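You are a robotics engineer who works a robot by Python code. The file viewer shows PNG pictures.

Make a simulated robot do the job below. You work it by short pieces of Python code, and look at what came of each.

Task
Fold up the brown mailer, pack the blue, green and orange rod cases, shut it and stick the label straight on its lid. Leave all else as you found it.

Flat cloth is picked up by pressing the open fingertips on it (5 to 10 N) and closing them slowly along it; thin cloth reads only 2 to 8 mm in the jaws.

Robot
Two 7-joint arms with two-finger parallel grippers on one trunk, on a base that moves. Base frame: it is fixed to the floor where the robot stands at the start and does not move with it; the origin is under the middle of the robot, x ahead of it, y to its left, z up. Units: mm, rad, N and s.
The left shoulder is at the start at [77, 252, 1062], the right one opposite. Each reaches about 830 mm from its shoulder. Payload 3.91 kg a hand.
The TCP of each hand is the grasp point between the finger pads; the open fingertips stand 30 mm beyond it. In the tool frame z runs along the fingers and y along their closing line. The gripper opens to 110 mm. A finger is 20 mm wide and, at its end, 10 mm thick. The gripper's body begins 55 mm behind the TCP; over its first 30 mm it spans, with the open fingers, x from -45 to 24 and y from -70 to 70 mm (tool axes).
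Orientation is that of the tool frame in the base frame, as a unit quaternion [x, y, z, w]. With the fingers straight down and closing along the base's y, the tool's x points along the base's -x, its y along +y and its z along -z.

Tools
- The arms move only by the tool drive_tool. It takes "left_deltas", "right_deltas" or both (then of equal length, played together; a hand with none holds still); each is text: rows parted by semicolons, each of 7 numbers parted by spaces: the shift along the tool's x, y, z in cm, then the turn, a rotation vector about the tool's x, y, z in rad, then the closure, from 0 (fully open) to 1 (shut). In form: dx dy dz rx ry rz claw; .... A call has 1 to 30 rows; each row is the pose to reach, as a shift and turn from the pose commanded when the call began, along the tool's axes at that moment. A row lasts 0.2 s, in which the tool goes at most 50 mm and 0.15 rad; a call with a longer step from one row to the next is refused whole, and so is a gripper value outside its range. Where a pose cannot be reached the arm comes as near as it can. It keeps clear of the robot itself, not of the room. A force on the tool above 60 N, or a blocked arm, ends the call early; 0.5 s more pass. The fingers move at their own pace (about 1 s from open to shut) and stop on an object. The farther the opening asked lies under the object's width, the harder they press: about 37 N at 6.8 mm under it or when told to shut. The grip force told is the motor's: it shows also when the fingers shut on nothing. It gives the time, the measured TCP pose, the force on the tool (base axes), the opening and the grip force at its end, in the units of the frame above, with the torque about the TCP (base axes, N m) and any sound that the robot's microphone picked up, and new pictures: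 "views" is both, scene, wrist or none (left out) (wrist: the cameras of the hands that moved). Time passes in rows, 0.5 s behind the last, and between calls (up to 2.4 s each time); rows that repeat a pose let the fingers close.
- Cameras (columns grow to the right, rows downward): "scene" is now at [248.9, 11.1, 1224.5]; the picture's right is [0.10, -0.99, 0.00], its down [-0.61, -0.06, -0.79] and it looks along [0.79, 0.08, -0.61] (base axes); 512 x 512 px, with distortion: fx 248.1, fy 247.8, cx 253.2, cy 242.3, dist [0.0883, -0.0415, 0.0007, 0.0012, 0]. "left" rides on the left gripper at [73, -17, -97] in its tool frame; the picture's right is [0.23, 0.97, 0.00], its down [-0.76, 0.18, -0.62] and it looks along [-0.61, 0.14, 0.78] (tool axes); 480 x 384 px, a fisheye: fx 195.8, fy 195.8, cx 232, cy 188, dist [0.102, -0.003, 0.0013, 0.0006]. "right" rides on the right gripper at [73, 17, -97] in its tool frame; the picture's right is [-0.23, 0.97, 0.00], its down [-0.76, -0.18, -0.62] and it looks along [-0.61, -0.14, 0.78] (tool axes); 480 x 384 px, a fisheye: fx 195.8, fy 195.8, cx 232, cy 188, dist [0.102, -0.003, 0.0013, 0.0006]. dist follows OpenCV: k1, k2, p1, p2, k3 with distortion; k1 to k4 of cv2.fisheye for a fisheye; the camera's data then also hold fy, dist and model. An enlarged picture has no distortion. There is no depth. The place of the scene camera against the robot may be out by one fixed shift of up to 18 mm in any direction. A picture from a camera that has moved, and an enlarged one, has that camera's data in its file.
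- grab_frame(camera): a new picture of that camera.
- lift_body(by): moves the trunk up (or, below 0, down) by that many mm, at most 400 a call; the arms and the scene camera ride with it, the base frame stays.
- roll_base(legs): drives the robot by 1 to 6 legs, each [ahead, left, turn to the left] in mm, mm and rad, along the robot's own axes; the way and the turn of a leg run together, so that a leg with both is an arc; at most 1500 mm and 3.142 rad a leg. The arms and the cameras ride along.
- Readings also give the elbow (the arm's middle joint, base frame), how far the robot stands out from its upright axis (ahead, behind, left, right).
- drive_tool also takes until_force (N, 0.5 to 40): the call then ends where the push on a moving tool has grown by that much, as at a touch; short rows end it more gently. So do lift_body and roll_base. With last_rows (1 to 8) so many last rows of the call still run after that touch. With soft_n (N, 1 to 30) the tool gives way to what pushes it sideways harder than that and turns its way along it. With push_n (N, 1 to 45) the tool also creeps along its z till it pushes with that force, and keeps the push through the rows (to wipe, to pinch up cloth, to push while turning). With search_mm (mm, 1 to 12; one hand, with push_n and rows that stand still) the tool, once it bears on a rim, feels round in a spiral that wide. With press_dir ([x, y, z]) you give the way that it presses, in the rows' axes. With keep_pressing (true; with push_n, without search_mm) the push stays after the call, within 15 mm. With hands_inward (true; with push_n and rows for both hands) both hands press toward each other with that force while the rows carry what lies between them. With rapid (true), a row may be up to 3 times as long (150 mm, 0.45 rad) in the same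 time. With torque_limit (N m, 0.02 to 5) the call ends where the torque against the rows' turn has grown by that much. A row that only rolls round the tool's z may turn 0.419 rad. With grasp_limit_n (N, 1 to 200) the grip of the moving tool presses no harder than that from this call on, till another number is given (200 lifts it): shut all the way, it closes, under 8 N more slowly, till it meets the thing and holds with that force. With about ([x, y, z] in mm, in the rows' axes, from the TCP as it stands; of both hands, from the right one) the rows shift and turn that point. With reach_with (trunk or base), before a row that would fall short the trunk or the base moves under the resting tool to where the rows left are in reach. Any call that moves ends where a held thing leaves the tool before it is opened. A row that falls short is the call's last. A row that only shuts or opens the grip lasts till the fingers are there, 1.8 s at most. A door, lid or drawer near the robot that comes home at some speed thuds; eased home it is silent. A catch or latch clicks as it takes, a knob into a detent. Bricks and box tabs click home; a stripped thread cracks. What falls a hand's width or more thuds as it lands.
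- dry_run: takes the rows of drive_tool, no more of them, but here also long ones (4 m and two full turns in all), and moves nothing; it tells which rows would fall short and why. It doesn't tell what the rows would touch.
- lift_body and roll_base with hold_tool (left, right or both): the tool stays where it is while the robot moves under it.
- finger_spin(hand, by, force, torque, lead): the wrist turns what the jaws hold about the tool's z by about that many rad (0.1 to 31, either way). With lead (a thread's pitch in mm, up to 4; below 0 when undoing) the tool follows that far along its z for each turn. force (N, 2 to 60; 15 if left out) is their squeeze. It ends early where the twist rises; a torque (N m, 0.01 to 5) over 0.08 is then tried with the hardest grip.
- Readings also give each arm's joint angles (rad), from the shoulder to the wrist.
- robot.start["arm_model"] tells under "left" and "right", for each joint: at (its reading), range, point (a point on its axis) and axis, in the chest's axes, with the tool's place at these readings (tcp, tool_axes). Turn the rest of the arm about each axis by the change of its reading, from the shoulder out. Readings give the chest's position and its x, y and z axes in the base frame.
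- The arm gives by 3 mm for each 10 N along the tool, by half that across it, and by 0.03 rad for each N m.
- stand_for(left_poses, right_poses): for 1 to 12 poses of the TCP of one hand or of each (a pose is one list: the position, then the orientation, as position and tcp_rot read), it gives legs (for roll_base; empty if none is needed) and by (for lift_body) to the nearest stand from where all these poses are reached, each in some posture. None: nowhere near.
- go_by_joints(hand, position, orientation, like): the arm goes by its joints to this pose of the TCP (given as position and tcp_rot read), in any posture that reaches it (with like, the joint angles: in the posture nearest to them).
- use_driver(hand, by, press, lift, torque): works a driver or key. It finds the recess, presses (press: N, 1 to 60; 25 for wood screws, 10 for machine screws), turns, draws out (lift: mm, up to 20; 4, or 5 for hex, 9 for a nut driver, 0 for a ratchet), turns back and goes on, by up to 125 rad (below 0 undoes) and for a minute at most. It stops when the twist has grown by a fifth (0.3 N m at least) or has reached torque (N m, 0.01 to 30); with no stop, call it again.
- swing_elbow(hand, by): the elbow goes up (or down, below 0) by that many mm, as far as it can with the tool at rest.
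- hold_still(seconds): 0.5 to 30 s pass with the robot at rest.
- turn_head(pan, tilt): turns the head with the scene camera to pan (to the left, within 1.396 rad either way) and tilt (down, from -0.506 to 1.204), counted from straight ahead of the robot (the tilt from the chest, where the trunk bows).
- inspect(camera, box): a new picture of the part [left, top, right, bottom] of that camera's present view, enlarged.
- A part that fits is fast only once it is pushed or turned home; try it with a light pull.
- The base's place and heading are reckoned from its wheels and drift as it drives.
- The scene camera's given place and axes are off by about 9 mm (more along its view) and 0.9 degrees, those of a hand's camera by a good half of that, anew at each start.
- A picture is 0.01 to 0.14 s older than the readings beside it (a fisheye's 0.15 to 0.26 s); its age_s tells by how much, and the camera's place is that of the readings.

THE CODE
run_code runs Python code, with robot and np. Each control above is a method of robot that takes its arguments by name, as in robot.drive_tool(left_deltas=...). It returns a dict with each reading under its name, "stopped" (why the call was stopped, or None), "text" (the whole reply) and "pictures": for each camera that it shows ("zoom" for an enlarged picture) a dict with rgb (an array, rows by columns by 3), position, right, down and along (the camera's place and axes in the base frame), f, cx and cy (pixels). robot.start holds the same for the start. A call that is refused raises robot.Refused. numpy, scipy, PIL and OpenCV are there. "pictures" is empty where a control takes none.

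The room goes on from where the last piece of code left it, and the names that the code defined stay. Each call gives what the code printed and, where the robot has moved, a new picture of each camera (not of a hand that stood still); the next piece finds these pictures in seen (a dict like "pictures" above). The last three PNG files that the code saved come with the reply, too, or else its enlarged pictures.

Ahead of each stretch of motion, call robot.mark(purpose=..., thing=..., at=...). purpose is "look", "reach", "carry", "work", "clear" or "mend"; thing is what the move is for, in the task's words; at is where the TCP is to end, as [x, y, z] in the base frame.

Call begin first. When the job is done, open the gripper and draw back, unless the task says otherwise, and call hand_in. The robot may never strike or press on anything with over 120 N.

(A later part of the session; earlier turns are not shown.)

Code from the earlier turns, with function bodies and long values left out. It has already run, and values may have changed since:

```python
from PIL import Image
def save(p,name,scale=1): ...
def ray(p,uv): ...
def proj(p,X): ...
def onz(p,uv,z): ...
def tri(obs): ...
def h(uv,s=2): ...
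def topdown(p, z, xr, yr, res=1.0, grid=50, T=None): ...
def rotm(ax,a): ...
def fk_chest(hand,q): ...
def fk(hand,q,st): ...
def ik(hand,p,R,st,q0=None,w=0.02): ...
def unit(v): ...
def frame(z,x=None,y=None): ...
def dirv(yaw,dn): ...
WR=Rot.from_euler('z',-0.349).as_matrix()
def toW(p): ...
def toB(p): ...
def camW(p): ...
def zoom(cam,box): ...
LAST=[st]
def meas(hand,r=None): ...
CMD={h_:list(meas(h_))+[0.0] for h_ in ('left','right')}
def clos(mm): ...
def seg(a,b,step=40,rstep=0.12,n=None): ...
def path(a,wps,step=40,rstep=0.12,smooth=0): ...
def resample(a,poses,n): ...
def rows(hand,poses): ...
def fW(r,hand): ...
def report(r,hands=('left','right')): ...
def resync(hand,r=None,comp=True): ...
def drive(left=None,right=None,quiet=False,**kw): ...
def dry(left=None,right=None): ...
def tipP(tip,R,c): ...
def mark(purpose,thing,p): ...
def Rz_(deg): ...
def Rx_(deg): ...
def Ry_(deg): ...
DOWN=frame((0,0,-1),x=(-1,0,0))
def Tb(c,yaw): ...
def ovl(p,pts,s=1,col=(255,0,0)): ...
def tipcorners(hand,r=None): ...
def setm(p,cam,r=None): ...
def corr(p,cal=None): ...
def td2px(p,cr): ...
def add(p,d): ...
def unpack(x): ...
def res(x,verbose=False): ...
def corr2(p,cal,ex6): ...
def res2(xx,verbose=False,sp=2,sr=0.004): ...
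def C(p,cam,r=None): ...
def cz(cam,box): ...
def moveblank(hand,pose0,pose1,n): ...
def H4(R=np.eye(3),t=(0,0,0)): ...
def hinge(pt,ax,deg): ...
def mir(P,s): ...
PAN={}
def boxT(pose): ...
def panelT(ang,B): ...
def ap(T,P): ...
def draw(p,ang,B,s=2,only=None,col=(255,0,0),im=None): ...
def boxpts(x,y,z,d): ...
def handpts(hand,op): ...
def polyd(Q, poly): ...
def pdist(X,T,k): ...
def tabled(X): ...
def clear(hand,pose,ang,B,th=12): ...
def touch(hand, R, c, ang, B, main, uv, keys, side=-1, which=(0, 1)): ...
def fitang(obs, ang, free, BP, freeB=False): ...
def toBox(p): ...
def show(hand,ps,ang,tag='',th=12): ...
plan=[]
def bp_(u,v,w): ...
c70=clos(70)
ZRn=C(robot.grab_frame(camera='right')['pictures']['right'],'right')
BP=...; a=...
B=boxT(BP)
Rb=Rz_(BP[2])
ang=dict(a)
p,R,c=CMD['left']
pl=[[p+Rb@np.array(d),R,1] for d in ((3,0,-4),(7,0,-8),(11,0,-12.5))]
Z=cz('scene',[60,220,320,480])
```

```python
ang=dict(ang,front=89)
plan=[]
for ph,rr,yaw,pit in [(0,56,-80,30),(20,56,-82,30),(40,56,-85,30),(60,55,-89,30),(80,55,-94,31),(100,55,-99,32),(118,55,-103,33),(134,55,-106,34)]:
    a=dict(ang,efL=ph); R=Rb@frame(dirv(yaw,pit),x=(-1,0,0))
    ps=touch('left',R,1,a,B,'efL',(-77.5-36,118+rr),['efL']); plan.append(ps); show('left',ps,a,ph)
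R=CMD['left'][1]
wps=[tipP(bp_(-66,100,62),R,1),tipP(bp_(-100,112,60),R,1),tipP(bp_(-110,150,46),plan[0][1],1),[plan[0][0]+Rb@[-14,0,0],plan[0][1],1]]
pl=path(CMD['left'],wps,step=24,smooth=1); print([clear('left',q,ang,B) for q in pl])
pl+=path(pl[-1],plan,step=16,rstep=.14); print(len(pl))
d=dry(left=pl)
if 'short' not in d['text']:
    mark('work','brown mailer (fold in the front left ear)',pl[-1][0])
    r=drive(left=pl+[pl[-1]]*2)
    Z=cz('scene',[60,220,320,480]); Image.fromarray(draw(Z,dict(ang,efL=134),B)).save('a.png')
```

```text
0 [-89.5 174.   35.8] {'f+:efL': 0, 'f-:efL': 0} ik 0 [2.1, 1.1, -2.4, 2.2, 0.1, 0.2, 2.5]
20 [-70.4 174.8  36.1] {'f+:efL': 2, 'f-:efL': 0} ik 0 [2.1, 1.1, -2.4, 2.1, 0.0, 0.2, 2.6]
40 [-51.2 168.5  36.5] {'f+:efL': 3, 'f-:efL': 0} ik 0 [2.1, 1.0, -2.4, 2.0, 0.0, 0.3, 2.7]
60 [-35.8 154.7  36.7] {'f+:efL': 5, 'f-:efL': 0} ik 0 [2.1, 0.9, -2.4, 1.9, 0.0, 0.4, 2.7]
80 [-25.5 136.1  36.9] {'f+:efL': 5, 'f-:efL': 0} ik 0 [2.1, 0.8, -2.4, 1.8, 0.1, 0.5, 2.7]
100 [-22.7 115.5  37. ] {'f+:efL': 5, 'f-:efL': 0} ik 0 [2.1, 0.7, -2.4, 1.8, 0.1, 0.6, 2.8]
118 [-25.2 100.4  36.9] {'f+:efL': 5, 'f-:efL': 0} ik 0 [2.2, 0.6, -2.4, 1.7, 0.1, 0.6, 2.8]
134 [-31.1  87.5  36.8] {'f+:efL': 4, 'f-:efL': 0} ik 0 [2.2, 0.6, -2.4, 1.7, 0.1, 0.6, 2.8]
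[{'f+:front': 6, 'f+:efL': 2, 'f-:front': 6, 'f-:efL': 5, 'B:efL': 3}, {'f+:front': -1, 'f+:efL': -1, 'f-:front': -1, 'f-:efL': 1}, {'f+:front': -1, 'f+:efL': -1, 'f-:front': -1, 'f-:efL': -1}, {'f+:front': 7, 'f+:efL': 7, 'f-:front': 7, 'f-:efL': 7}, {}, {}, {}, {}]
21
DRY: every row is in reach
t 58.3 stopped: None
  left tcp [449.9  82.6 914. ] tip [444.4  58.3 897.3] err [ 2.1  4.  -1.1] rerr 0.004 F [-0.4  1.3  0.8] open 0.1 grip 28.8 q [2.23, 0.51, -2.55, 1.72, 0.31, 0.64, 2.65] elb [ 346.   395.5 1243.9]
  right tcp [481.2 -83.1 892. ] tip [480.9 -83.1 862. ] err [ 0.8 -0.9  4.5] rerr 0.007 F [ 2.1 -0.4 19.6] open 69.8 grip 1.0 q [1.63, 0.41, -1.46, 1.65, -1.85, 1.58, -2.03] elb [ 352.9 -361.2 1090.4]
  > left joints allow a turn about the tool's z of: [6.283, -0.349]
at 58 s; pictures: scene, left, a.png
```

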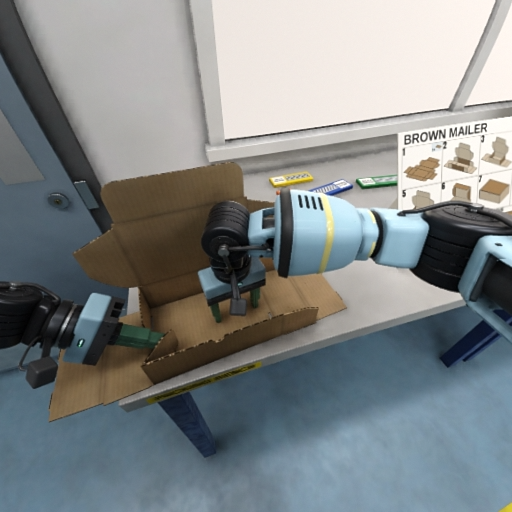

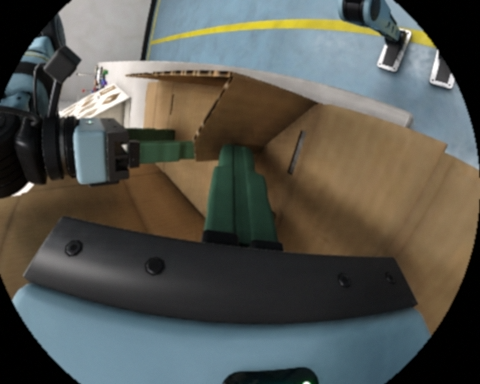

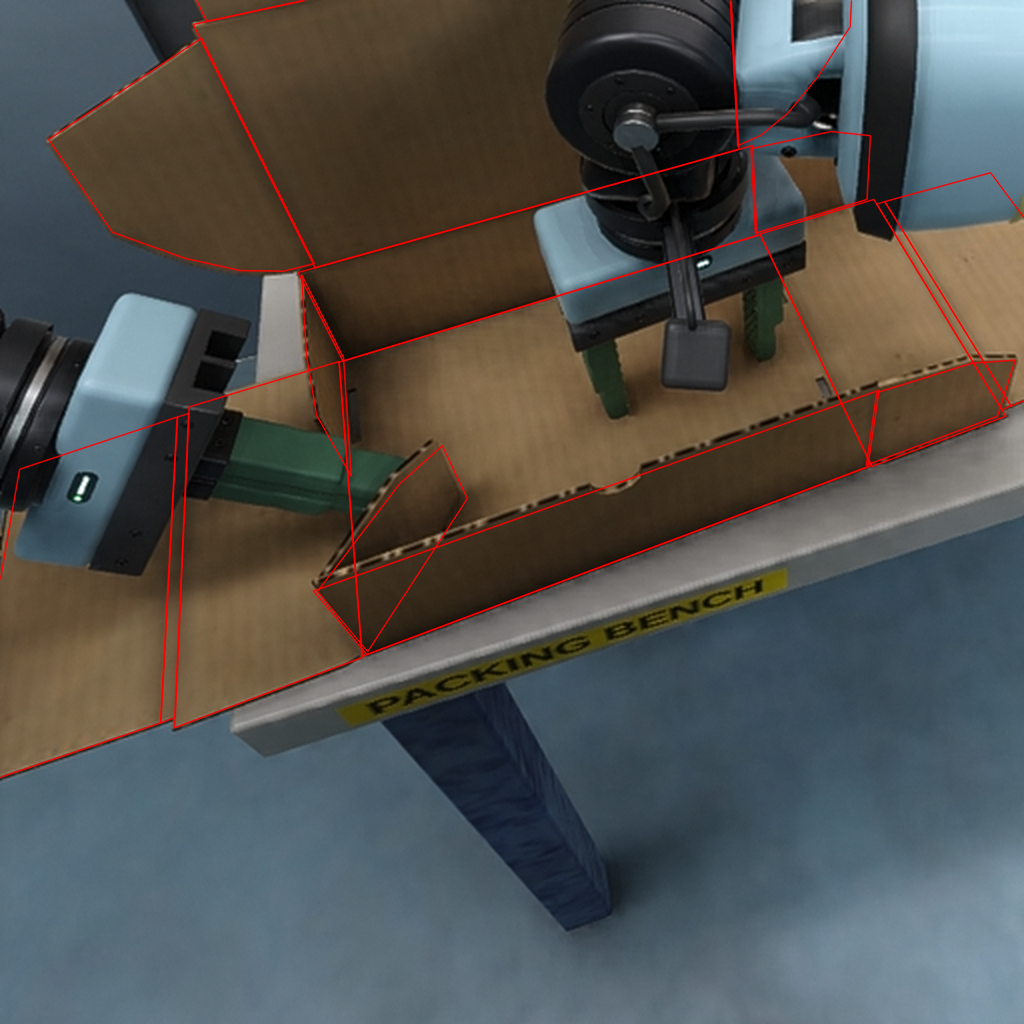

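```python
ang=dict(ang,front=90,efL=88,ebL=90,back=85)
def sidepose(hand,n_,base,beta,pit,op,d=52,u=0,extra=0):
    s=1 if n_=='L' else -1
    a=dict(ang); a['side'+n_]=base; a['strip'+n_]=beta/2; a['in'+n_]=beta/2
    R=Rb@frame(dirv(-90*s,pit),x=(-1,0,0))
    # inner (upper) finger
    w=0 if (R[:,1]@(Rb@np.array([0,-s*np.sin(np.radians(pit)),np.cos(np.radians(pit))])))>0 else 1
    ps=touch(hand,R,clos(op),a,B,'in'+n_,(u,s*(201.5+d)),['in'+n_],which=(0,1) if op<1 else (w,))
    return ps,a
tabS=[(0,0,-10,0),(10,8,-6,0),(22,18,2,0),(35,28,12,0),(48,36,22,0),(62,42,31,0),(76,44,38,15),(90,46,44,35),(90,62,50,52),(90,78,56,58),(90,94,62,59),(90,110,68,55),(90,126,75,46),(90,142,82,35),(90,158,88,24),(90,170,90,16)]
planS=[]
for base,beta,pit,op in tabS:
    ps,a=sidepose('left','L',base,beta,pit,op); planS.append(ps); show('left',ps,a,(base,beta),th=15)
    T=panelT(a,B); Pe=ap(T['inL'],np.linspace([74,201.5,0],[71.5,274,0],30)); print('      edge-dust %.1f'%(pdist(Pe,T,'dustL').min()-1.25))
```

```text
(0, 0) [  0.  253.5 -11.1] {'f+:inL': 10, 'f-:inL': 0} ik 0 [1.3, 0.9, -1.7, 1.1, 0.3, 1.4, 2.3]
      edge-dust 108.6
(10, 8) [  0.  252.9  20.5] {'f+:inL': 9, 'f-:inL': 0} ik 0 [1.4, 1.0, -1.8, 1.3, 0.2, 1.3, 2.3]
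      edge-dust 96.3
(22, 18) [  0.  241.   57.3] {'f+:inL': 8, 'f-:inL': 0} ik 0 [1.6, 1.1, -1.9, 1.5, 0.2, 1.1, 2.4]
      edge-dust 80.5
(35, 28) [  0.  216.4  90.1] {'f+:inL': 6, 'f-:inL': 0} ik 0 [1.9, 1.1, -2.0, 1.7, 0.1, 0.9, 2.6]
      edge-dust 52.0
(48, 36) [  0.  184.8 111.8] {'f+:inL': 5, 'f-:inL': 0} ik 0 [2.2, 1.0, -2.3, 1.8, 0.0, 0.7, 2.8]
      edge-dust 9.7
(62, 42) [  0.  148.4 123.2] {'f+:inL': 3, 'f-:inL': 0} ik 0 [2.4, 0.8, -2.5, 1.9, 0.1, 0.5, 2.9]
      edge-dust 4.7
(76, 44) [  0.  121.8 114.4] {'f+:inL': 4, 'f-:inL': 0} ik 0 [2.5, 0.7, -2.6, 1.9, 0.2, 0.4, 2.9]
      edge-dust 5.7
(90, 46) [  0.   98.1 101.1] {'f+:sideL': 6, 'f+:stripL': 1, 'f+:inL': -1, 'f-:inL': 0} ik 0 [2.5, 0.5, -2.6, 1.9, 0.1, 0.4, 3.0]
      edge-dust 7.5
(90, 62) [ 0.  97.1 86.3] {'f+:efL': 5, 'f+:ebL': 4, 'f+:sideL': -1, 'f+:stripL': 0, 'f+:inL': 5, 'f-:inL': 0} ik 9 [2.5, 0.5, -2.6, 1.9, 0.1, 0.3, 3.0]
      edge-dust 7.6
(90, 78) [ 0.  95.5 74.2] {'f+:efL': 0, 'f+:ebL': 0, 'f+:sideL': -1, 'f+:stripL': 7, 'f+:inL': 12, 'f-:inL': 0} ik 17 [2.4, 0.4, -2.6, 1.9, 0.1, 0.3, 3.0]
      edge-dust 7.6
(90, 94) [ 0.  95.3 62.9] {'f+:efL': 0, 'f+:ebL': 2, 'f+:sideL': -1, 'f+:stripL': 11, 'f-:inL': 0} ik 24 [2.4, 0.4, -2.6, 1.9, 0.1, 0.2, 3.0]
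      edge-dust 7.7
(90, 110) [ 0.  96.2 52.6] {'f+:efL': 0, 'f+:ebL': 2, 'f+:sideL': -1, 'f+:stripL': 12, 'f-:inL': 0} ik 31 [2.4, 0.4, -2.6, 1.9, 0.1, 0.2, 3.0]
      edge-dust 7.8
(90, 126) [-0.  98.  43.9] {'f+:efL': -1, 'f+:ebL': 1, 'f+:sideL': -1, 'f+:stripL': 8, 'f+:inL': 13, 'f-:inL': 0} ik 0 [1.9, 0.6, -1.7, 1.8, 1.6, -1.2, 1.3]
      edge-dust 7.8
(90, 142) [  0.  101.6  36.1] {'f+:efL': -1, 'f+:ebL': 0, 'f+:sideL': -1, 'f+:stripL': 3, 'f+:inL': 8, 'f-:inL': 0} ik 0 [2.0, 0.5, -1.9, 1.8, 1.6, -1.2, 1.3]
      edge-dust 7.9
(90, 158) [  0.  107.5  29.5] {'f+:efL': -1, 'f+:ebL': 0, 'f+:sideL': -1, 'f+:stripL': -1, 'f+:inL': 4, 'f-:inL': 0} ik 51 [2.3, 0.3, -2.6, 1.6, -0.1, 0.5, 3.0]
      edge-dust 8.0
(90, 170) [  0.  113.4  25.4] {'f+:efL': 0, 'f+:ebL': 2, 'f+:sideL': -1, 'f+:stripL': 0, 'f+:inL': 5, 'f-:efL': 14, 'f-:ebL': 11, 'f-:sideL': 14, 'f-:stripL': 9, 'f-:inL': 0} ik 60 [2.3, 0.3, -2.6, 1.5, -0.2, 0.5, 3.0]
      edge-dust 8.2
at 58 s; pictures: none, as the robot has not moved
```

```python
def sidepose2(hand,n_,base,beta,pit,d=52,u=0,gap=0.5):
    lo,hi=1,100
    k='side'+n_
    for _ in range(9):
        op=(lo+hi)/2; ps,a=sidepose(hand,n_,base,beta,pit,op,d,u)
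        T=panelT(a,B); hp=handpts(hand,op); X=np.vstack(hp[:2])@ps[1].T+ps[0]; Q=ap(np.linalg.inv(T[k]),X)
        w=0 if (ps[1][:,1]@T[k][:3,2])<0 else 1
        Q=ap(np.linalg.inv(T[k]),hp[w]@ps[1].T+ps[0]); ins=polyd(Q[:,:2],PAN[k][3])<0.5
        m=Q[ins,2].max() if ins.any() else 5
        if m>-1.25-gap: lo=op
        else: hi=op
    ps,a=sidepose(hand,n_,base,beta,pit,hi,d,u); return ps,a,hi
def mkside(hand,n_,tab):
    out=[]
    for base,beta,pit,op in tab:
        if op is None: ps,a,op=sidepose2(hand,n_,base,beta,pit)
        else: ps,a=sidepose(hand,n_,base,beta,pit,op)
        out.append((ps,a,op))
    return out
tabS=[(0,0,-10,0),(10,8,-6,0),(22,18,2,0),(35,28,12,0),(48,36,22,0),(62,42,30,0),(76,44,36,10),(89,46,42,26),(90,62,48,None),(90,78,54,None),(90,94,61,None),(90,110,68,None),(90,126,75,None),(90,142,82,None),(90,158,88,None),(90,170,90,None)]
PS=mkside('left','L',tabS)
q=np.array([1.0,0.6,-0.6,1.3,2.1,-1.4,0.0])
for ps,a,op in PS:
    q,e,er,pts=ik('left',toB(ps[0]),WR@ps[1],LAST[0],q0=q)
    print(round(a['sideL']),round(2*a['inL']),'op %.0f'%op,toBox(ps[0]+30*ps[1][:,2]),clear('left',ps,a,B,6),round(e),np.round(q,1).tolist(),toW(pts[3]))
R=CMD['left'][1]; R0=PS[0][0][1]
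wps=[tipP(bp_(-20,135,42),R,1),tipP(bp_(-5,240,45),Rb@frame(dirv(-94,20),x=(-1,0,0)),1),tipP(bp_(0,298,18),Rb@frame(dirv(-90,5),x=(-1,0,0)),1),tipP(bp_(0,295,-24),R0,1),[PS[0][0][0]+[0,0,-10],R0,1]]
pl=path(CMD['left'],wps,step=32,smooth=1); print([clear('left',q,ang,B) for q in pl])
d=dry(left=pl+[x[0] for x in PS])
```

```text
0 0 op 0 [  0.  253.5 -11.1] {'f-:inL': 0} 0 [0.6, 0.5, -0.2, 1.1, 2.3, -1.6, -0.2] [159.1 397.9 906.2]
10 8 op 0 [  0.  252.9  20.5] {'f-:inL': 0} 0 [0.6, 0.5, -0.1, 1.3, 2.2, -1.6, -0.1] [147.  410.3 908.6]
22 18 op 0 [  0.  241.   57.3] {'f-:inL': 0} 0 [0.6, 0.6, -0.1, 1.5, 2.1, -1.5, 0.1] [142.3 428.6 918.5]
35 28 op 0 [  0.  216.4  90.1] {'f-:inL': 0} 0 [0.7, 0.7, -0.2, 1.7, 2.0, -1.4, 0.3] [153.8 450.  938.8]
48 36 op 0 [  0.  184.8 111.8] {'f+:inL': 5, 'f-:inL': 0} 0 [0.8, 0.8, -0.4, 1.8, 1.9, -1.3, 0.5] [180.7 468.7 969.5]
62 42 op 0 [  0.  148.2 123.1] {'f+:inL': 3, 'f-:inL': 0} 0 [1.0, 0.8, -0.6, 1.9, 1.8, -1.2, 0.7] [ 216.   474.3 1001.9]
76 44 op 10 [  0.  119.8 116.1] {'f+:inL': 2, 'f-:inL': 0} 0 [1.2, 0.8, -0.8, 1.9, 1.7, -1.1, 0.9] [ 243.9  470.4 1026.1]
89 46 op 26 [  0.   96.6 104.6] {'f+:inL': -1, 'f-:inL': 0} 0 [1.3, 0.8, -1.0, 1.9, 1.6, -1.1, 1.0] [ 270.6  461.5 1050.5]
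90 62 op 62 [  0.  100.   82.4] {'f+:efL': 3, 'f+:ebL': 4, 'f+:sideL': 1, 'f-:inL': 0} 0 [1.4, 0.8, -1.1, 1.9, 1.6, -1.1, 1.0] [ 280.9  461.2 1068.5]
90 78 op 64 [ 0.  97.2 71.7] {'f+:efL': 1, 'f+:ebL': 4, 'f+:sideL': 1, 'f-:inL': 0} 0 [1.5, 0.7, -1.3, 1.9, 1.6, -1.1, 1.1] [ 296.8  452.6 1087.3]
90 94 op 61 [ 0.  96.  61.8] {'f+:efL': 1, 'f+:ebL': 4, 'f+:sideL': 1, 'f-:inL': 0} 0 [1.6, 0.7, -1.4, 1.9, 1.5, -1.2, 1.2] [ 313.8  439.3 1106.3]
90 110 op 56 [ 0.  96.8 52.3] {'f+:efL': 1, 'f+:ebL': 4, 'f+:sideL': 1, 'f-:inL': 0} 0 [1.7, 0.6, -1.5, 1.8, 1.5, -1.2, 1.2] [ 328.9  423.3 1122.9]
90 126 op 49 [ 0.  99.4 43.5] {'f+:efL': 1, 'f+:ebL': 4, 'f+:sideL': 1, 'f-:inL': 0} 0 [1.8, 0.6, -1.6, 1.8, 1.5, -1.3, 1.3] [ 342.2  405.4 1138.4]
90 142 op 39 [  0.  103.6  35.9] {'f+:efL': 1, 'f+:ebL': 4, 'f+:sideL': 1, 'f-:inL': 0} 0 [1.8, 0.5, -1.7, 1.8, 1.5, -1.3, 1.3] [ 353.7  386.  1153. ]
90 158 op 27 [  0.  109.2  29.4] {'f+:efL': 1, 'f+:ebL': 4, 'f+:sideL': 1, 'f+:stripL': 2, 'f-:inL': 0} 0 [1.9, 0.5, -1.7, 1.7, 1.5, -1.4, 1.4] [ 361.8  369.  1164. ]
90 170 op 17 [  0.  114.1  25.4] {'f+:efL': 1, 'f+:ebL': 4, 'f+:sideL': 1, 'f+:stripL': 1, 'f-:inL': 0} 0 [1.9, 0.5, -1.7, 1.7, 1.5, -1.4, 1.4] [ 363.2  365.6 1165.8]
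[{'f+:efL': -1, 'f-:efL': -1}, {'f-:efL': 7}, {}, {}, {}, {}, {}, {}, {}, {}, {}, {}, {'f-:inL': 12}, {'f-:inL': 10}]
DRY: left hand would fall short: row 23, 24, 25, 26, 27, 28, 29, 30 (row 23: joint 3, 7 at its end (1 is at the shoulder); short by 9.0 mm and 0.07 rad; another posture of the arm reaches the last pose; with reach_with the robot looks for a place from which the rows are in reach)
at 58 s; pictures: scene
```

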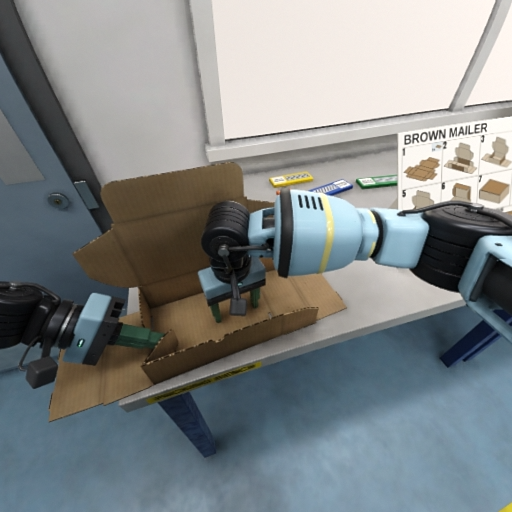

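```python
Ra=Rb@frame(dirv(-98,28),x=(-1,0,0))
A_=tipP(bp_(-12,215,62),Ra,1)
qa,e,_,_=ik('left',toB(A_[0]),WR@A_[1],LAST[0]); print(np.round(qa,2),e)
E_=tipP(bp_(0,310,5),R0,1)
def jpath(hand,qa,qb,ang,c=1,n=12):
    for t in np.linspace(0,1,n+1):
        p,R,pts,_=fk(hand,qa+(qb-qa)*t,LAST[0]); ps=[toW(p),WR.T@R,c]
        print('%.2f'%t,toBox(ps[0]+30*ps[1][:,2]),clear(hand,ps,ang,B,20),'elb',toW(pts[3]))
for like in ([0.7,0.55,-0.3,1.1,2.3,-1.6,-0.1],[1.0,0.7,-0.9,1.1,2.7,-1.5,0.2]):
    qb,e,_,_=ik('left',toB(E_[0]),WR@E_[1],LAST[0],q0=np.array(like),w=0.5); print(np.round(qb,2).tolist(),e)
    jpath('left',qa,qb,ang)
```

```text
[ 2.1  1.  -2.3  1.7 -0.1  0.8  2.8] 0.02694833463650413
[0.67, 0.6, -0.19, 1.03, 2.37, -1.71, -0.23] 0.03988158488834872
0.00 [-12. 215.  62.] {} elb [ 251.8  515.4 1196.2]
0.08 [ 64.7 184.6  88.1] {} elb [ 262.9  506.8 1177.1]
0.17 [135.5 178.1 107.8] {} elb [ 271.1  498.2 1155.9]
0.25 [194.1 192.  112.3] {} elb [ 276.3  489.8 1133.2]
0.33 [234.3 218.4  96.9] {} elb [ 278.1  481.6 1109.2]
0.42 [251.5 246.7  62.9] {} elb [ 276.4  473.8 1084.5]
0.50 [244.2 267.3  18.1] {} elb [ 271.1  466.4 1059.4]
0.58 [215.6 274.8 -25.5] {} elb [ 262.1  459.4 1034.4]
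0.67 [172.7 270.3 -56. ] {} elb [ 249.3  452.9 1010. ]
0.75 [124.8 261.1 -65.4] {} elb [232.7 446.9 986.6]
0.83 [ 79.2 258.3 -53.3] {} elb [212.5 441.3 964.8]
0.92 [ 38.8 272.7 -26.2] {'f-:inL': 13} elb [188.8 436.  945. ]
1.00 [ -0. 310.   5.] {} elb [161.7 431.  927.7]
[0.75, 0.75, -0.55, 1.03, 2.66, -1.6, -0.38] 0.04697368670077085
0.00 [-12. 215.  62.] {} elb [ 251.8  515.4 1196.2]
0.08 [ 61.7 193.9  81.2] {} elb [ 259.2  509.8 1177.5]
0.17 [130.2 197.5  90.5] {} elb [ 264.3  504.3 1157.6]
0.25 [185.1 220.4  83. ] {} elb [ 266.9  499.  1136.8]
0.33 [219.4 253.   56.8] {} elb [ 266.9  493.9 1115.3]
0.42 [228.9 284.1  15.7] {} elb [ 264.2  489.  1093.6]
0.50 [214.  304.4 -31.4] {'B:inL': 20} elb [ 258.8  484.5 1071.8]
0.58 [179.8 308.9 -72.6] {'B:inL': 18} elb [ 250.5  480.3 1050.3]
0.67 [135.1 299.3 -97.1] {} elb [ 239.5  476.4 1029.4]
0.75 [ 89.9 283.5 -98.4] {} elb [ 225.7  472.9 1009.5]
0.83 [ 51.8 273.  -76.6] {} elb [209.3 469.8 990.8]
0.92 [ 23.1 279.3 -38.6] {} elb [190.3 467.  973.7]
1.00 [  0. 310.   5.] {} elb [168.8 464.4 958.6]
at 58 s; pictures: none, as the robot has not moved
```

```python
Ra=Rb@frame(dirv(-78,36),x=(-1,0,0))
A_=tipP(bp_(-20,175,60),Ra,1)
qa,e,_,_=ik('left',toB(A_[0]),WR@A_[1],LAST[0],w=0.5); print(np.round(qa,2),e)
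for yaw,pit,tp,like in ((-50,5,(-5,312,30),[0.5,0.7,-0.4,1.7,1.6,-1.0,0.5]),(-40,15,(-5,312,30),[0.7,0.8,-0.6,1.8,1.3,-0.7,0.9]),(-35,5,(-5,312,20),[0.5,0.7,-0.5,1.8,1.3,-0.7,0.9])):
    E_=tipP(bp_(*tp),Rb@frame(dirv(yaw,pit),x=(-1,0,0)),1)
    qb,e,_,_=ik('left',toB(E_[0]),WR@E_[1],LAST[0],q0=np.array(like),w=0.5); print(np.round(qb,2).tolist(),e)
    jpath('left',qa,qb,ang,n=8)
```

```text
[ 2.4  0.9 -2.6  2.1  0.1  0.2  2.6] 0.18475054825991694
[0.09, 0.48, 0.25, 1.91, 1.87, -0.89, 0.17] 0.09581699342112825
0.00 [-19.9 174.9  59.9] {} elb [ 257.9  503.1 1248.1]
0.12 [-7.4 95.4 77.1] {'f+:efL': 7, 'f+:ebL': 16, 'f-:efL': 19} elb [ 285.9  485.8 1197.6]
0.25 [ 0.8 36.4 98.7] {'B:efL': 11} elb [ 297.5  469.1 1138.3]
0.38 [ 12.1   6.1 118.8] {'B:efL': 14} elb [ 290.6  454.1 1075.4]
0.50 [ 28.5   8.  129. ] {} elb [ 264.1  441.2 1014.4]
0.62 [ 45.4  42.4 123.1] {'B:efL': 15, 'B:ebL': 17} elb [218.9 430.8 960.7]
0.75 [ 53.4 107.7  99.5] {'f+:ebL': 16} elb [156.7 422.4 919.7]
0.88 [ 40.2 200.   64. ] {'B:inL': 10} elb [ 81.1 415.5 896.8]
1.00 [ -4.9 312.   30. ] {} elb [ -2.6 409.  896.5]
[0.09, 1.26, -0.35, 2.11, 1.29, 0.1, 0.94] 0.2623178298815245
0.00 [-19.9 174.9  59.9] {} elb [ 257.9  503.1 1248.1]
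0.12 [-35.5 128.3  62.3] {'f+:efL': 7, 'f-:efL': 3} elb [ 260.8  508.4 1192.5]
0.25 [-39.7 105.3  70.1] {'f+:efL': -1, 'f-:efL': 4} elb [ 248.3  514.7 1141.6]
0.38 [-33.4 105.6  75.8] {'f+:efL': -1, 'f-:efL': 8} elb [ 223.2  521.9 1099.5]
0.50 [-21.3 126.4  74.8] {'f+:efL': 3, 'f-:efL': 6} elb [ 189.2  529.9 1068.9]
0.62 [ -9.3 163.3  66.6] {'B:inL': 13} elb [ 150.5  538.3 1051.3]
0.75 [ -1.9 210.7  53.7] {'B:inL': 1} elb [ 111.5  546.9 1046.8]
0.88 [ -0.8 262.3  40.2] {} elb [  76.3  555.2 1054.2]
1.00 [ -4.8 311.8  29.9] {} elb [  48.3  562.9 1070.9]
[-0.03, 0.41, 0.21, 2.04, 1.68, -0.57, 0.22] 0.18799163004469682
0.00 [-19.9 174.9  59.9] {} elb [ 257.9  503.1 1248.1]
0.12 [-28.6  86.6  73.9] {'f+:efL': 2, 'f-:efL': 17} elb [ 288.1  483.7 1194.2]
0.25 [-38.5  18.   99.6] {'B:front': 11, 'B:efL': 0} elb [ 299.8  464.7 1130.1]
0.38 [-37.1 -20.6 130.8] {'B:front': 11, 'B:efL': 13} elb [ 290.1  447.  1062.1]
0.50 [-18.8 -22.8 154.3] {} elb [258.2 431.3 996.9]
0.62 [ 10.9  13.4 156. ] {'B:efL': 17} elb [205.2 417.8 941.5]
0.75 [ 36.1  85.8 128.5] {} elb [134.2 406.4 902.3]
0.88 [ 36.3 188.7  76.8] {'B:inL': 12} elb [ 50.1 396.4 885.1]
1.00 [ -4.9 311.9  20.1] {} elb [-40.3 386.9 894.5]
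at 58 s; pictures: none, as the robot has not moved
```

```python
def RLb(yaw,pit): return Rb@frame(dirv(yaw,pit),x=(-1,0,0))
def sideposeY(base,beta,yaw,pit,d=52):
    a=dict(ang,sideL=base,stripL=beta/2,inL=beta/2); R=RLb(yaw,pit)
    return touch('left',R,1,a,B,'inL',(0,201.5+d),['inL']),a
import itertools
for (y1,p1),(y2,p2),ys in itertools.product([(-60,50)],[(-30,30),(-15,20),(-30,50)],[(-30,-8),(-20,0)]):
    pre=[sideposeY(b,be,y,p)[0] for b,be,y,p in [(0,0,ys[0],ys[1]),(22,18,ys[0],4),(48,36,ys[0]-5,24),(62,42,-45,40),(76,44,-60,50)]]
    wps=[tipP(bp_(-20,150,50),RLb(y1,p1),1),tipP(bp_(0,300,25),RLb(y2,p2),1),tipP(bp_(0,295,-24),pre[0][1],1)]
    pl=path(CMD['left'],wps,step=50,rstep=0.25)+pre+[x[0] for x in PS[9::2]]
    print(y2,p2,ys,len(pl),end=' '); d=dry(left=pl)
```

```text
-30 30 (-30, -8) 21 DRY: left hand would fall short: row 2, 3, 4, 5, 6, 7 (row 2: joint 3, 7 at its end (1 is at the shoulder); short by 7.0 mm and 0.07 rad; another posture of the arm reaches the last pose; with reach_with the robot looks for a place from which the rows are in reach)
-30 30 (-20, 0) 20 DRY: left hand would fall short: row 2, 3, 4, 5, 6, 7 (row 2: joint 3, 7 at its end (1 is at the shoulder); short by 7.0 mm and 0.07 rad; another posture of the arm reaches the last pose; with reach_with the robot looks for a place from which the rows are in reach)
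-15 20 (-30, -8) 21 DRY: left hand would fall short: row 2, 3, 4, 5, 6 (row 2: joint 3, 7 at its end (1 is at the shoulder); short by 7.0 mm and 0.07 rad; another posture of the arm reaches the last pose; with reach_with the robot looks for a place from which the rows are in reach)
-15 20 (-20, 0) 20 DRY: left hand would fall short: row 2, 3, 4, 5, 6 (row 2: joint 3, 7 at its end (1 is at the shoulder); short by 7.0 mm and 0.07 rad; another posture of the arm reaches the last pose; with reach_with the robot looks for a place from which the rows are in reach)
-30 50 (-30, -8) 22 DRY: left hand would fall short: row 2, 3, 4, 5, 6, 7, 8 (row 2: joint 3, 7 at its end (1 is at the shoulder); short by 7.0 mm and 0.07 rad; another posture of the arm reaches the last pose; with reach_with the robot looks for a place from which the rows are in reach)
-30 50 (-20, 0) 21 DRY: left hand would fall short: row 2, 3, 4, 5, 6, 7, 8 (row 2: joint 3, 7 at its end (1 is at the shoulder); short by 7.0 mm and 0.07 rad; another posture of the arm reaches the last pose; with reach_with the robot looks for a place from which the rows are in reach)
at 58 s; pictures: scene
```

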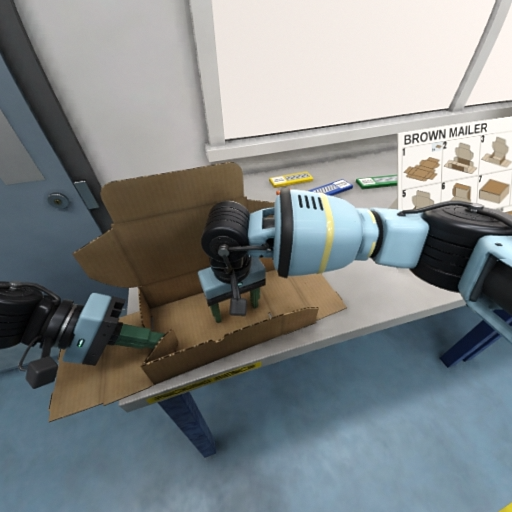

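```python
for (y1,p1),(y2,p2),ys in [((-80,30),(-45,15),(-45,-8)),((-75,30),(-35,15),(-35,-8)),((-75,28),(-25,15),(-30,-8)),((-65,35),(-35,25),(-35,-8)),((-65,35),(-50,10),(-55,-8))]:
    pre=[sideposeY(b,be,y,p)[0] for b,be,y,p in [(0,0,ys[0],ys[1]),(22,18,ys[0],4),(48,36,ys[0]-8,22),(62,42,-55,32),(76,44,-68,40)]]
    wps=[tipP(bp_(-20,150,50),RLb(y1,p1),1),tipP(bp_(0,300,25),RLb(y2,p2),1),tipP(bp_(0,295,-24),pre[0][1],1)]
    pl=path(CMD['left'],wps,step=40,rstep=0.2)+pre+[x[0] for x in PS[7::1]]
    print(y2,p2,ys,len(pl),end=' '); d=dry(left=pl)
```

```text
-45 15 (-45, -8) 23 DRY: every row is in reach
-35 15 (-35, -8) 25 DRY: every row is in reach
-25 15 (-30, -8) 27 DRY: every row is in reach
-35 25 (-35, -8) 26 DRY: every row is in reach
-50 10 (-55, -8) 24 DRY: left hand would fall short: row 17, 18, 19, 20, 21, 22, 23, 24 (row 17: joint 3, 7 at its end (1 is at the shoulder); short by 9.0 mm and 0.07 rad; another posture of the arm reaches the last pose; with reach_with the robot looks for a place from which the rows are in reach)
at 58 s; pictures: scene
```

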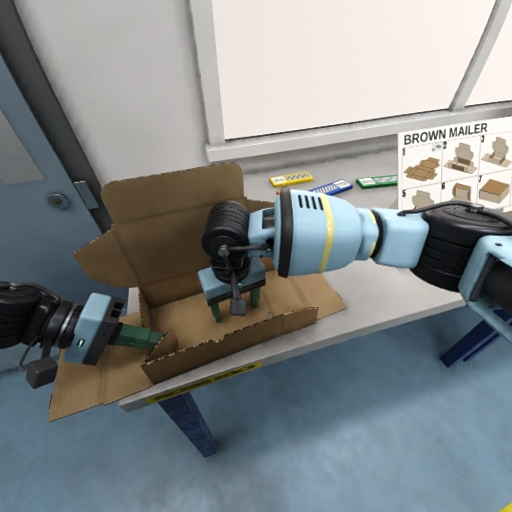

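```python
preS=[sideposeY(b,be,y,p) for b,be,y,p in [(0,0,-38,-8),(10,8,-38,-4),(22,18,-39,3),(35,28,-42,12),(48,36,-48,22),(62,42,-58,31),(76,44,-72,39)]]
for ps,a in preS: print(a['sideL'],toBox(ps[0]+30*ps[1][:,2]),clear('left',ps,a,B,15))
R0=preS[0][0][1]
wps=[tipP(bp_(-20,150,48),RLb(-78,30),1),tipP(bp_(-5,255,48),RLb(-48,20),1),tipP(bp_(0,303,20),RLb(-38,8),1),tipP(bp_(0,298,-24),R0,1),[preS[0][0][0]+[0,0,-9],R0,1]]
pl=path(CMD['left'],wps,step=32,rstep=0.14,smooth=1); print([clear('left',q,ang,B,8) for q in pl],len(pl))
d=dry(left=pl+[x[0] for x in preS]+[x[0] for x in PS[7:]])
Rv=Rb@DOWN
pr=[list(CMD['right'])]*3+path(CMD['right'],[[CMD['right'][0]+[0,0,13],Rv,c70],tipP(bp_(38,-56,9),Rv,c70),tipP(bp_(40,-56,4),Rv,c70)],step=14)
print([clear('right',q,dict(ang,back=87),B,8) for q in pr[3:]])
d2=dry(right=pr)
```

```text
0 [  0.  253.5 -14.6] {'f+:inL': 12, 'f-:inL': 0}
10 [  0.  253.9  17.4] {'f+:inL': 9, 'f-:inL': 0}
22 [  0.  244.1  53.7] {'f+:inL': 8, 'f-:inL': 0}
35 [  0.  221.7  87.4] {'f+:inL': 7, 'f-:inL': 0}
48 [  0.  190.9 111.2] {'f+:inL': 6, 'f-:inL': 0}
62 [  0.  153.2 124.4] {'f+:inL': 4, 'f-:inL': 0}
76 [  0.  117.1 126. ] {'f+:inL': 2, 'f-:inL': 0}
[{'f+:efL': -1, 'f-:efL': -1}, {'f+:efL': 8, 'f-:efL': 2}, {}, {}, {}, {}, {}, {}, {}, {}, {}, {}, {}, {}, {}, {}] 16
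DRY: every row is in reach
[{'f+:floor': 8, 'f-:floor': 8}, {'f+:floor': 8, 'f-:floor': 8}, {'f+:floor': 8, 'f-:floor': 8}, {'f+:floor': 8, 'f-:floor': 8, 'B:lid': -1, 'B:tuck': 0}, {'f+:floor': 3, 'f+:table': 6, 'f-:floor': 3, 'f-:table': 6, 'B:lid': -1, 'B:tuck': -1}]
DRY: every row is in reach
at 58 s; pictures: scene
```

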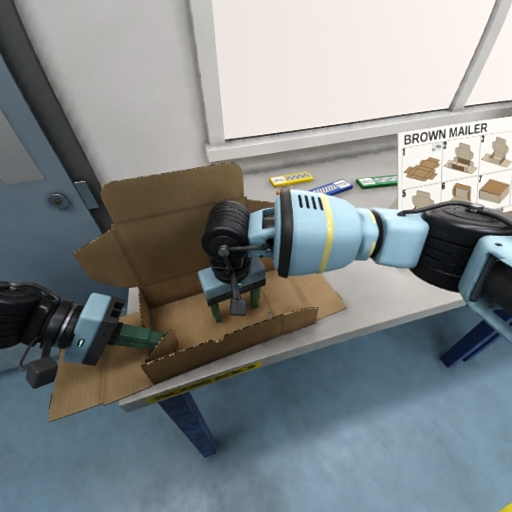

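```python
mark('reach','brown mailer (left side wall)',pl[-1][0])
r=drive(left=pl,right=pr)
mark('work','brown mailer (hold the floor down)',CMD['right'][0]-[0,0,3])
r=drive(right=[list(CMD['right'])]*3,push_n=24,keep_pressing=True)
Z=cz('scene',[30,160,330,460]); Image.fromarray(draw(Z,ang,B)).save('a.png')
```

```text
t 63.2 stopped: None
  left tcp [439.6 241.  831. ] tip [464.  223.9 835.1] err [ 0.7  2.2 -2.7] rerr 0.008 F [-0.4 -0.1  0.7] open 0.1 grip 28.7 q [0.14, 0.69, -0.37, 1.74, 0.14, 0.48, 2.14] elb [ 21.2 453.1 922.1]
  right tcp [521.8 -84.7 894.1] tip [521.7 -84.7 864.1] err [-0.2 -0.  -1.4] rerr 0.004 F [-1.  -0.2  3.4] open 69.7 grip 0.0 q [1.65, 0.36, -1.45, 1.48, -1.84, 1.56, -2.1] elb [ 357.3 -344.7 1093.1]
  > left joints allow a turn about the tool's z of: [5.934, -1.396]
  > right joints allow a turn about the tool's z of: [5.411, -0.873]
t 64.0 stopped: None
  left tcp [437.6 240.7 831.8] tip [461.9 223.7 836. ] err [-1.4  2.  -1.9] rerr 0.009 F [-0.1 -0.   0.6] open 0.1 grip 29.2 q [0.14, 0.69, -0.37, 1.74, 0.13, 0.48, 2.14] elb [ 18.7 451.2 923. ]
  right tcp [521.7 -84.6 893.9] tip [521.6 -84.6 863.9] err [-0.3  0.  -1.6] rerr 0.003 F [-4.2 -3.2 24.8] open 69.7 grip 0.0 q [1.65, 0.36, -1.45, 1.48, -1.85, 1.56, -2.1] elb [ 360.2 -347.4 1094.3]
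  > right joints allow a turn about the tool's z of: [5.411, -0.873]
at 64 s; pictures: scene, right, left, a.png
```

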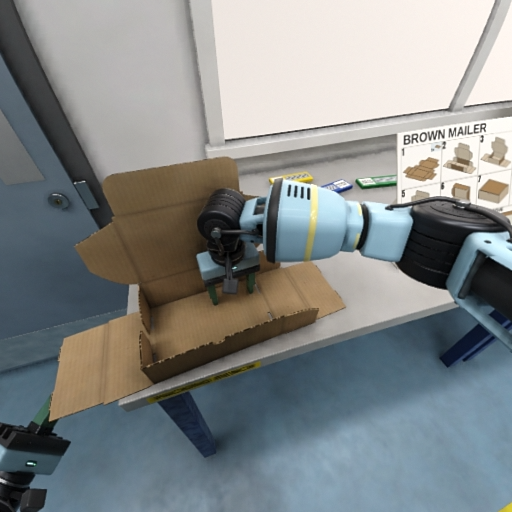

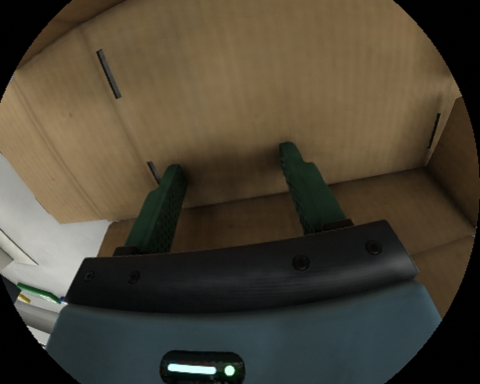

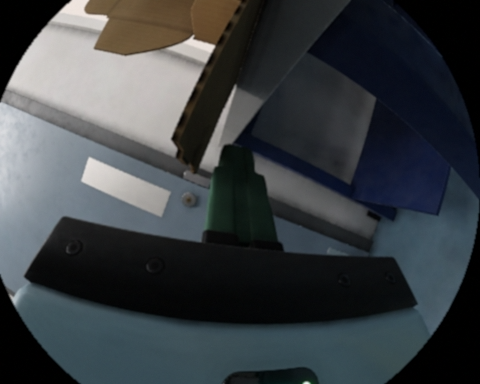

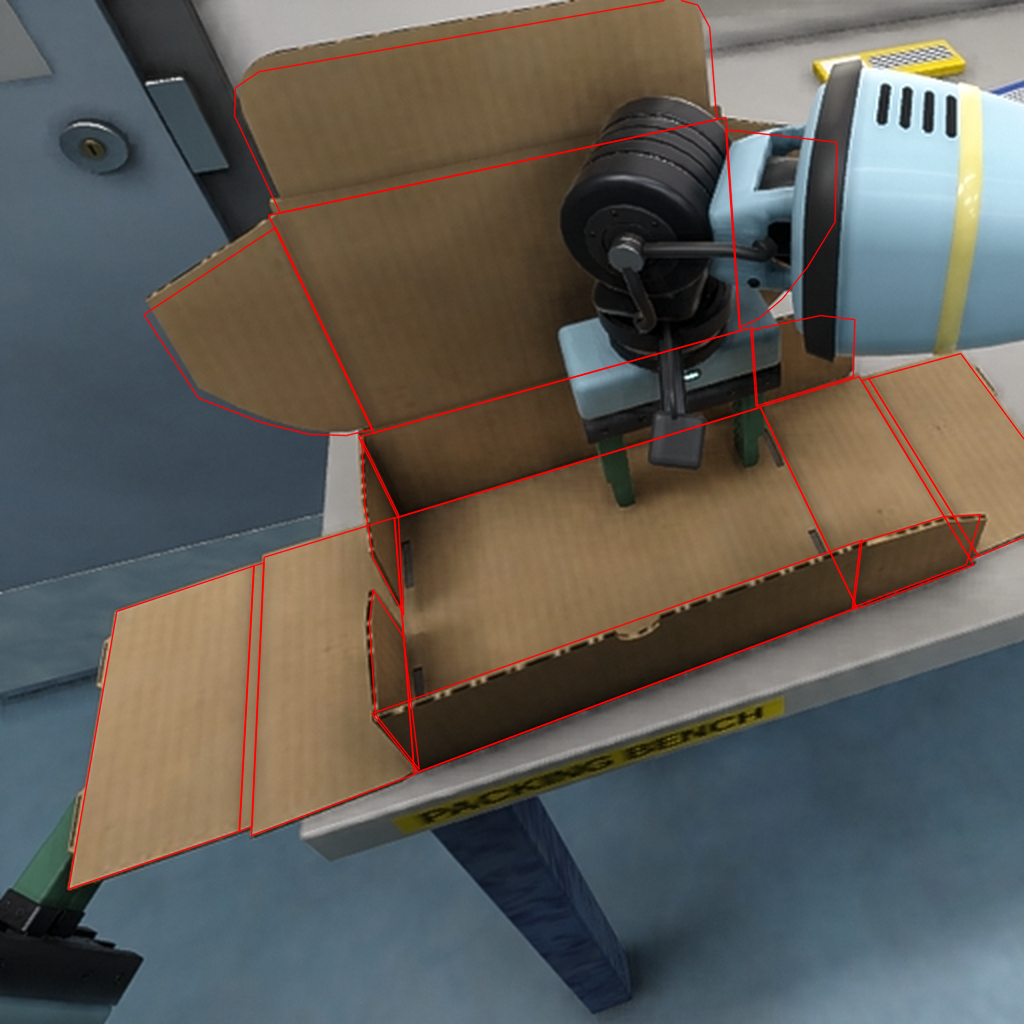

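```python
ang['back']=84
pl=path(CMD['left'],[x[0] for x in preS]+[PS[7][0]],step=24,rstep=0.14); print(len(pl))
d=dry(left=pl+[x[0] for x in PS[8:]])
if 'short' not in d['text']:
    mark('work','brown mailer (raise the left side wall)',pl[-1][0])
    r=drive(left=pl+[pl[-1]]*2)
    Z=cz('scene',[50,210,280,440]); Image.fromarray(draw(Z,PS[7][1],B)).save('a.png')
```

```text
15
DRY: every row is in reach
t 67.6 stopped: None
  left tcp [469.6  88.3 985. ] tip [470.8  66.1 964.8] err [-1.9  0.8 -1.2] rerr 0.012 F [-1.2  1.8  2.2] open 26.2 grip 0.1 q [1.42, 0.81, -1.12, 1.91, 1.7, -1.02, 0.96] elb [ 276.9  469.7 1070.3]
  right tcp [521.8 -84.6 893.9] tip [521.7 -84.6 863.9] err [-0.5 -0.5  7.4] rerr 0.000 F [-3.4 -4.2 23.6] open 69.7 grip 0.0 q [1.66, 0.36, -1.45, 1.48, -1.84, 1.56, -2.1] elb [ 357.9 -345.8 1089.6]
  > left joints allow a turn about the tool's z of: [3.84, -2.094]
at 68 s; pictures: scene, left, a.png
```

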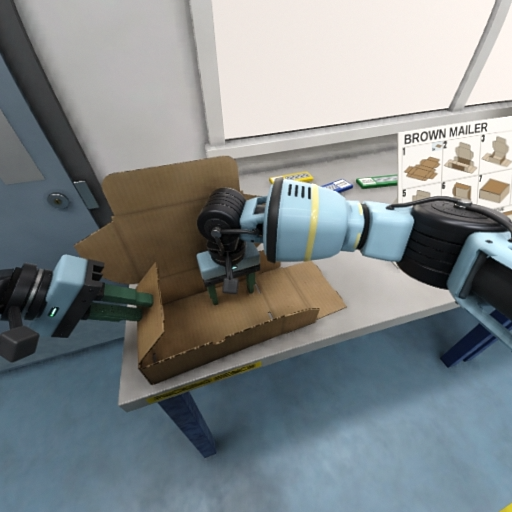

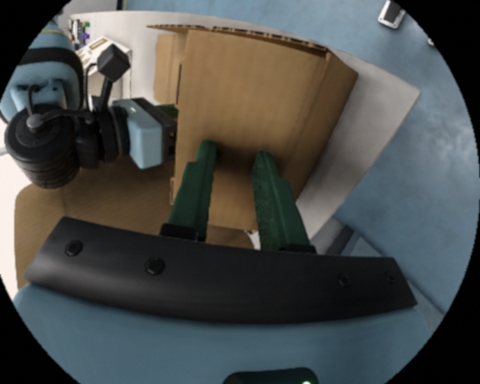

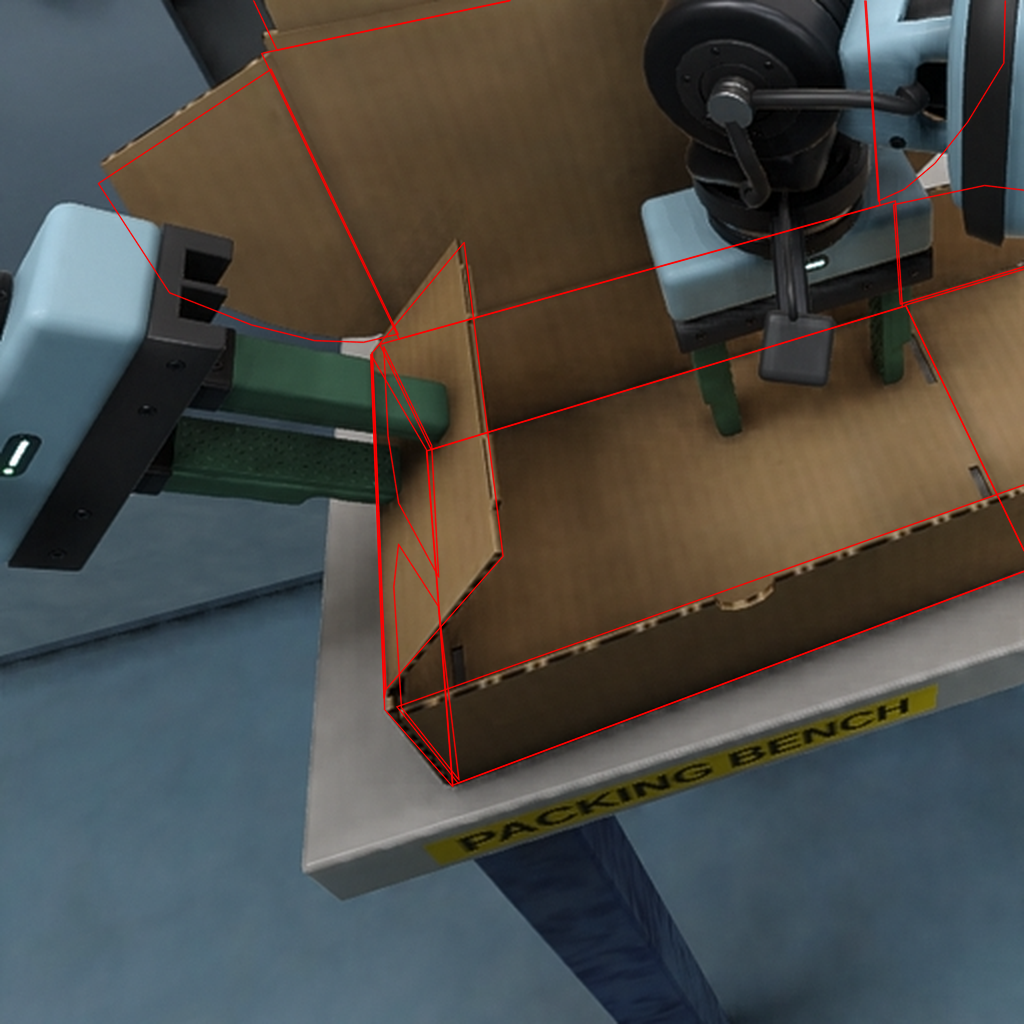

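```python
PS2=mkside('left','L',[(90,49,43,42),(90,54,45,57),(90,62,48,None),(90,70,51,None),(90,78,54,None),(90,86,57,None),(90,94,61,None),(90,102,64,None),(90,110,68,None),(90,118,71,None)])
for ps,a,op in PS2: print(round(2*a['inL']),'op %.0f'%op,toBox(ps[0]+30*ps[1][:,2]),clear('left',ps,a,B,4))
pl=[x[0] for x in PS2]
mark('work','brown mailer (roll the left side wall over the ears)',pl[-1][0])
r=drive(left=pl+[pl[-1]]*2,until_force=14)
Z=cz('scene',[50,210,280,440]); Image.fromarray(draw(Z,PS2[-1][1],B)).save('a.png')
```

```text
49 op 42 [ 0.  98.4 96.5] {'f+:sideL': -1, 'f+:stripL': -1, 'f+:inL': -1, 'f-:inL': 0}
54 op 57 [  0.  101.3  88.5] {'f+:sideL': -1, 'f+:stripL': 4, 'f-:inL': 0}
62 op 62 [  0.  100.   82.4] {'f+:efL': 3, 'f+:ebL': 4, 'f+:sideL': 1, 'f-:inL': 0}
70 op 63 [ 0.  98.4 77. ] {'f+:efL': 1, 'f+:ebL': 4, 'f+:sideL': 1, 'f-:inL': 0}
78 op 64 [ 0.  97.2 71.7] {'f+:efL': 1, 'f+:ebL': 4, 'f+:sideL': 1, 'f-:inL': 0}
86 op 63 [ 0.  96.4 66.4] {'f+:efL': 1, 'f+:ebL': 4, 'f+:sideL': 1, 'f-:inL': 0}
94 op 61 [ 0.  96.  61.8] {'f+:efL': 1, 'f+:ebL': 4, 'f+:sideL': 1, 'f-:inL': 0}
102 op 59 [ 0.  96.1 56.7] {'f+:efL': 1, 'f+:ebL': 4, 'f+:sideL': 1, 'f-:inL': 0}
110 op 56 [ 0.  96.8 52.3] {'f+:efL': 1, 'f+:ebL': 4, 'f+:sideL': 1, 'f-:inL': 0}
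118 op 53 [ 0.  97.8 47.5] {'f+:efL': 1, 'f+:ebL': 4, 'f+:sideL': 1, 'f-:inL': 0}
t 70.3 stopped: None
  left tcp [471.3  78.2 936.7] tip [471.9  68.4 908.3] err [-0.9  1.9 -0.7] rerr 0.009 F [ 0.6 -0.8  3.1] open 53.1 grip 1.1 q [1.6, 0.61, -1.33, 1.84, 1.41, -1.37, 1.24] elb [ 328.2  411.7 1090.2]
  right tcp [521.6 -84.5 893.9] tip [521.8 -84.5 863.9] err [-0.7 -0.4  7.4] rerr 0.006 F [-4.3 -2.7 23.3] open 69.7 grip 0.1 q [1.66, 0.36, -1.45, 1.48, -1.85, 1.56, -2.1] elb [ 357.9 -345.8 1089.6]
  > left joints allow a turn about the tool's z of: [4.189, -1.745]
at 70 s; pictures: scene, left, a.png
```

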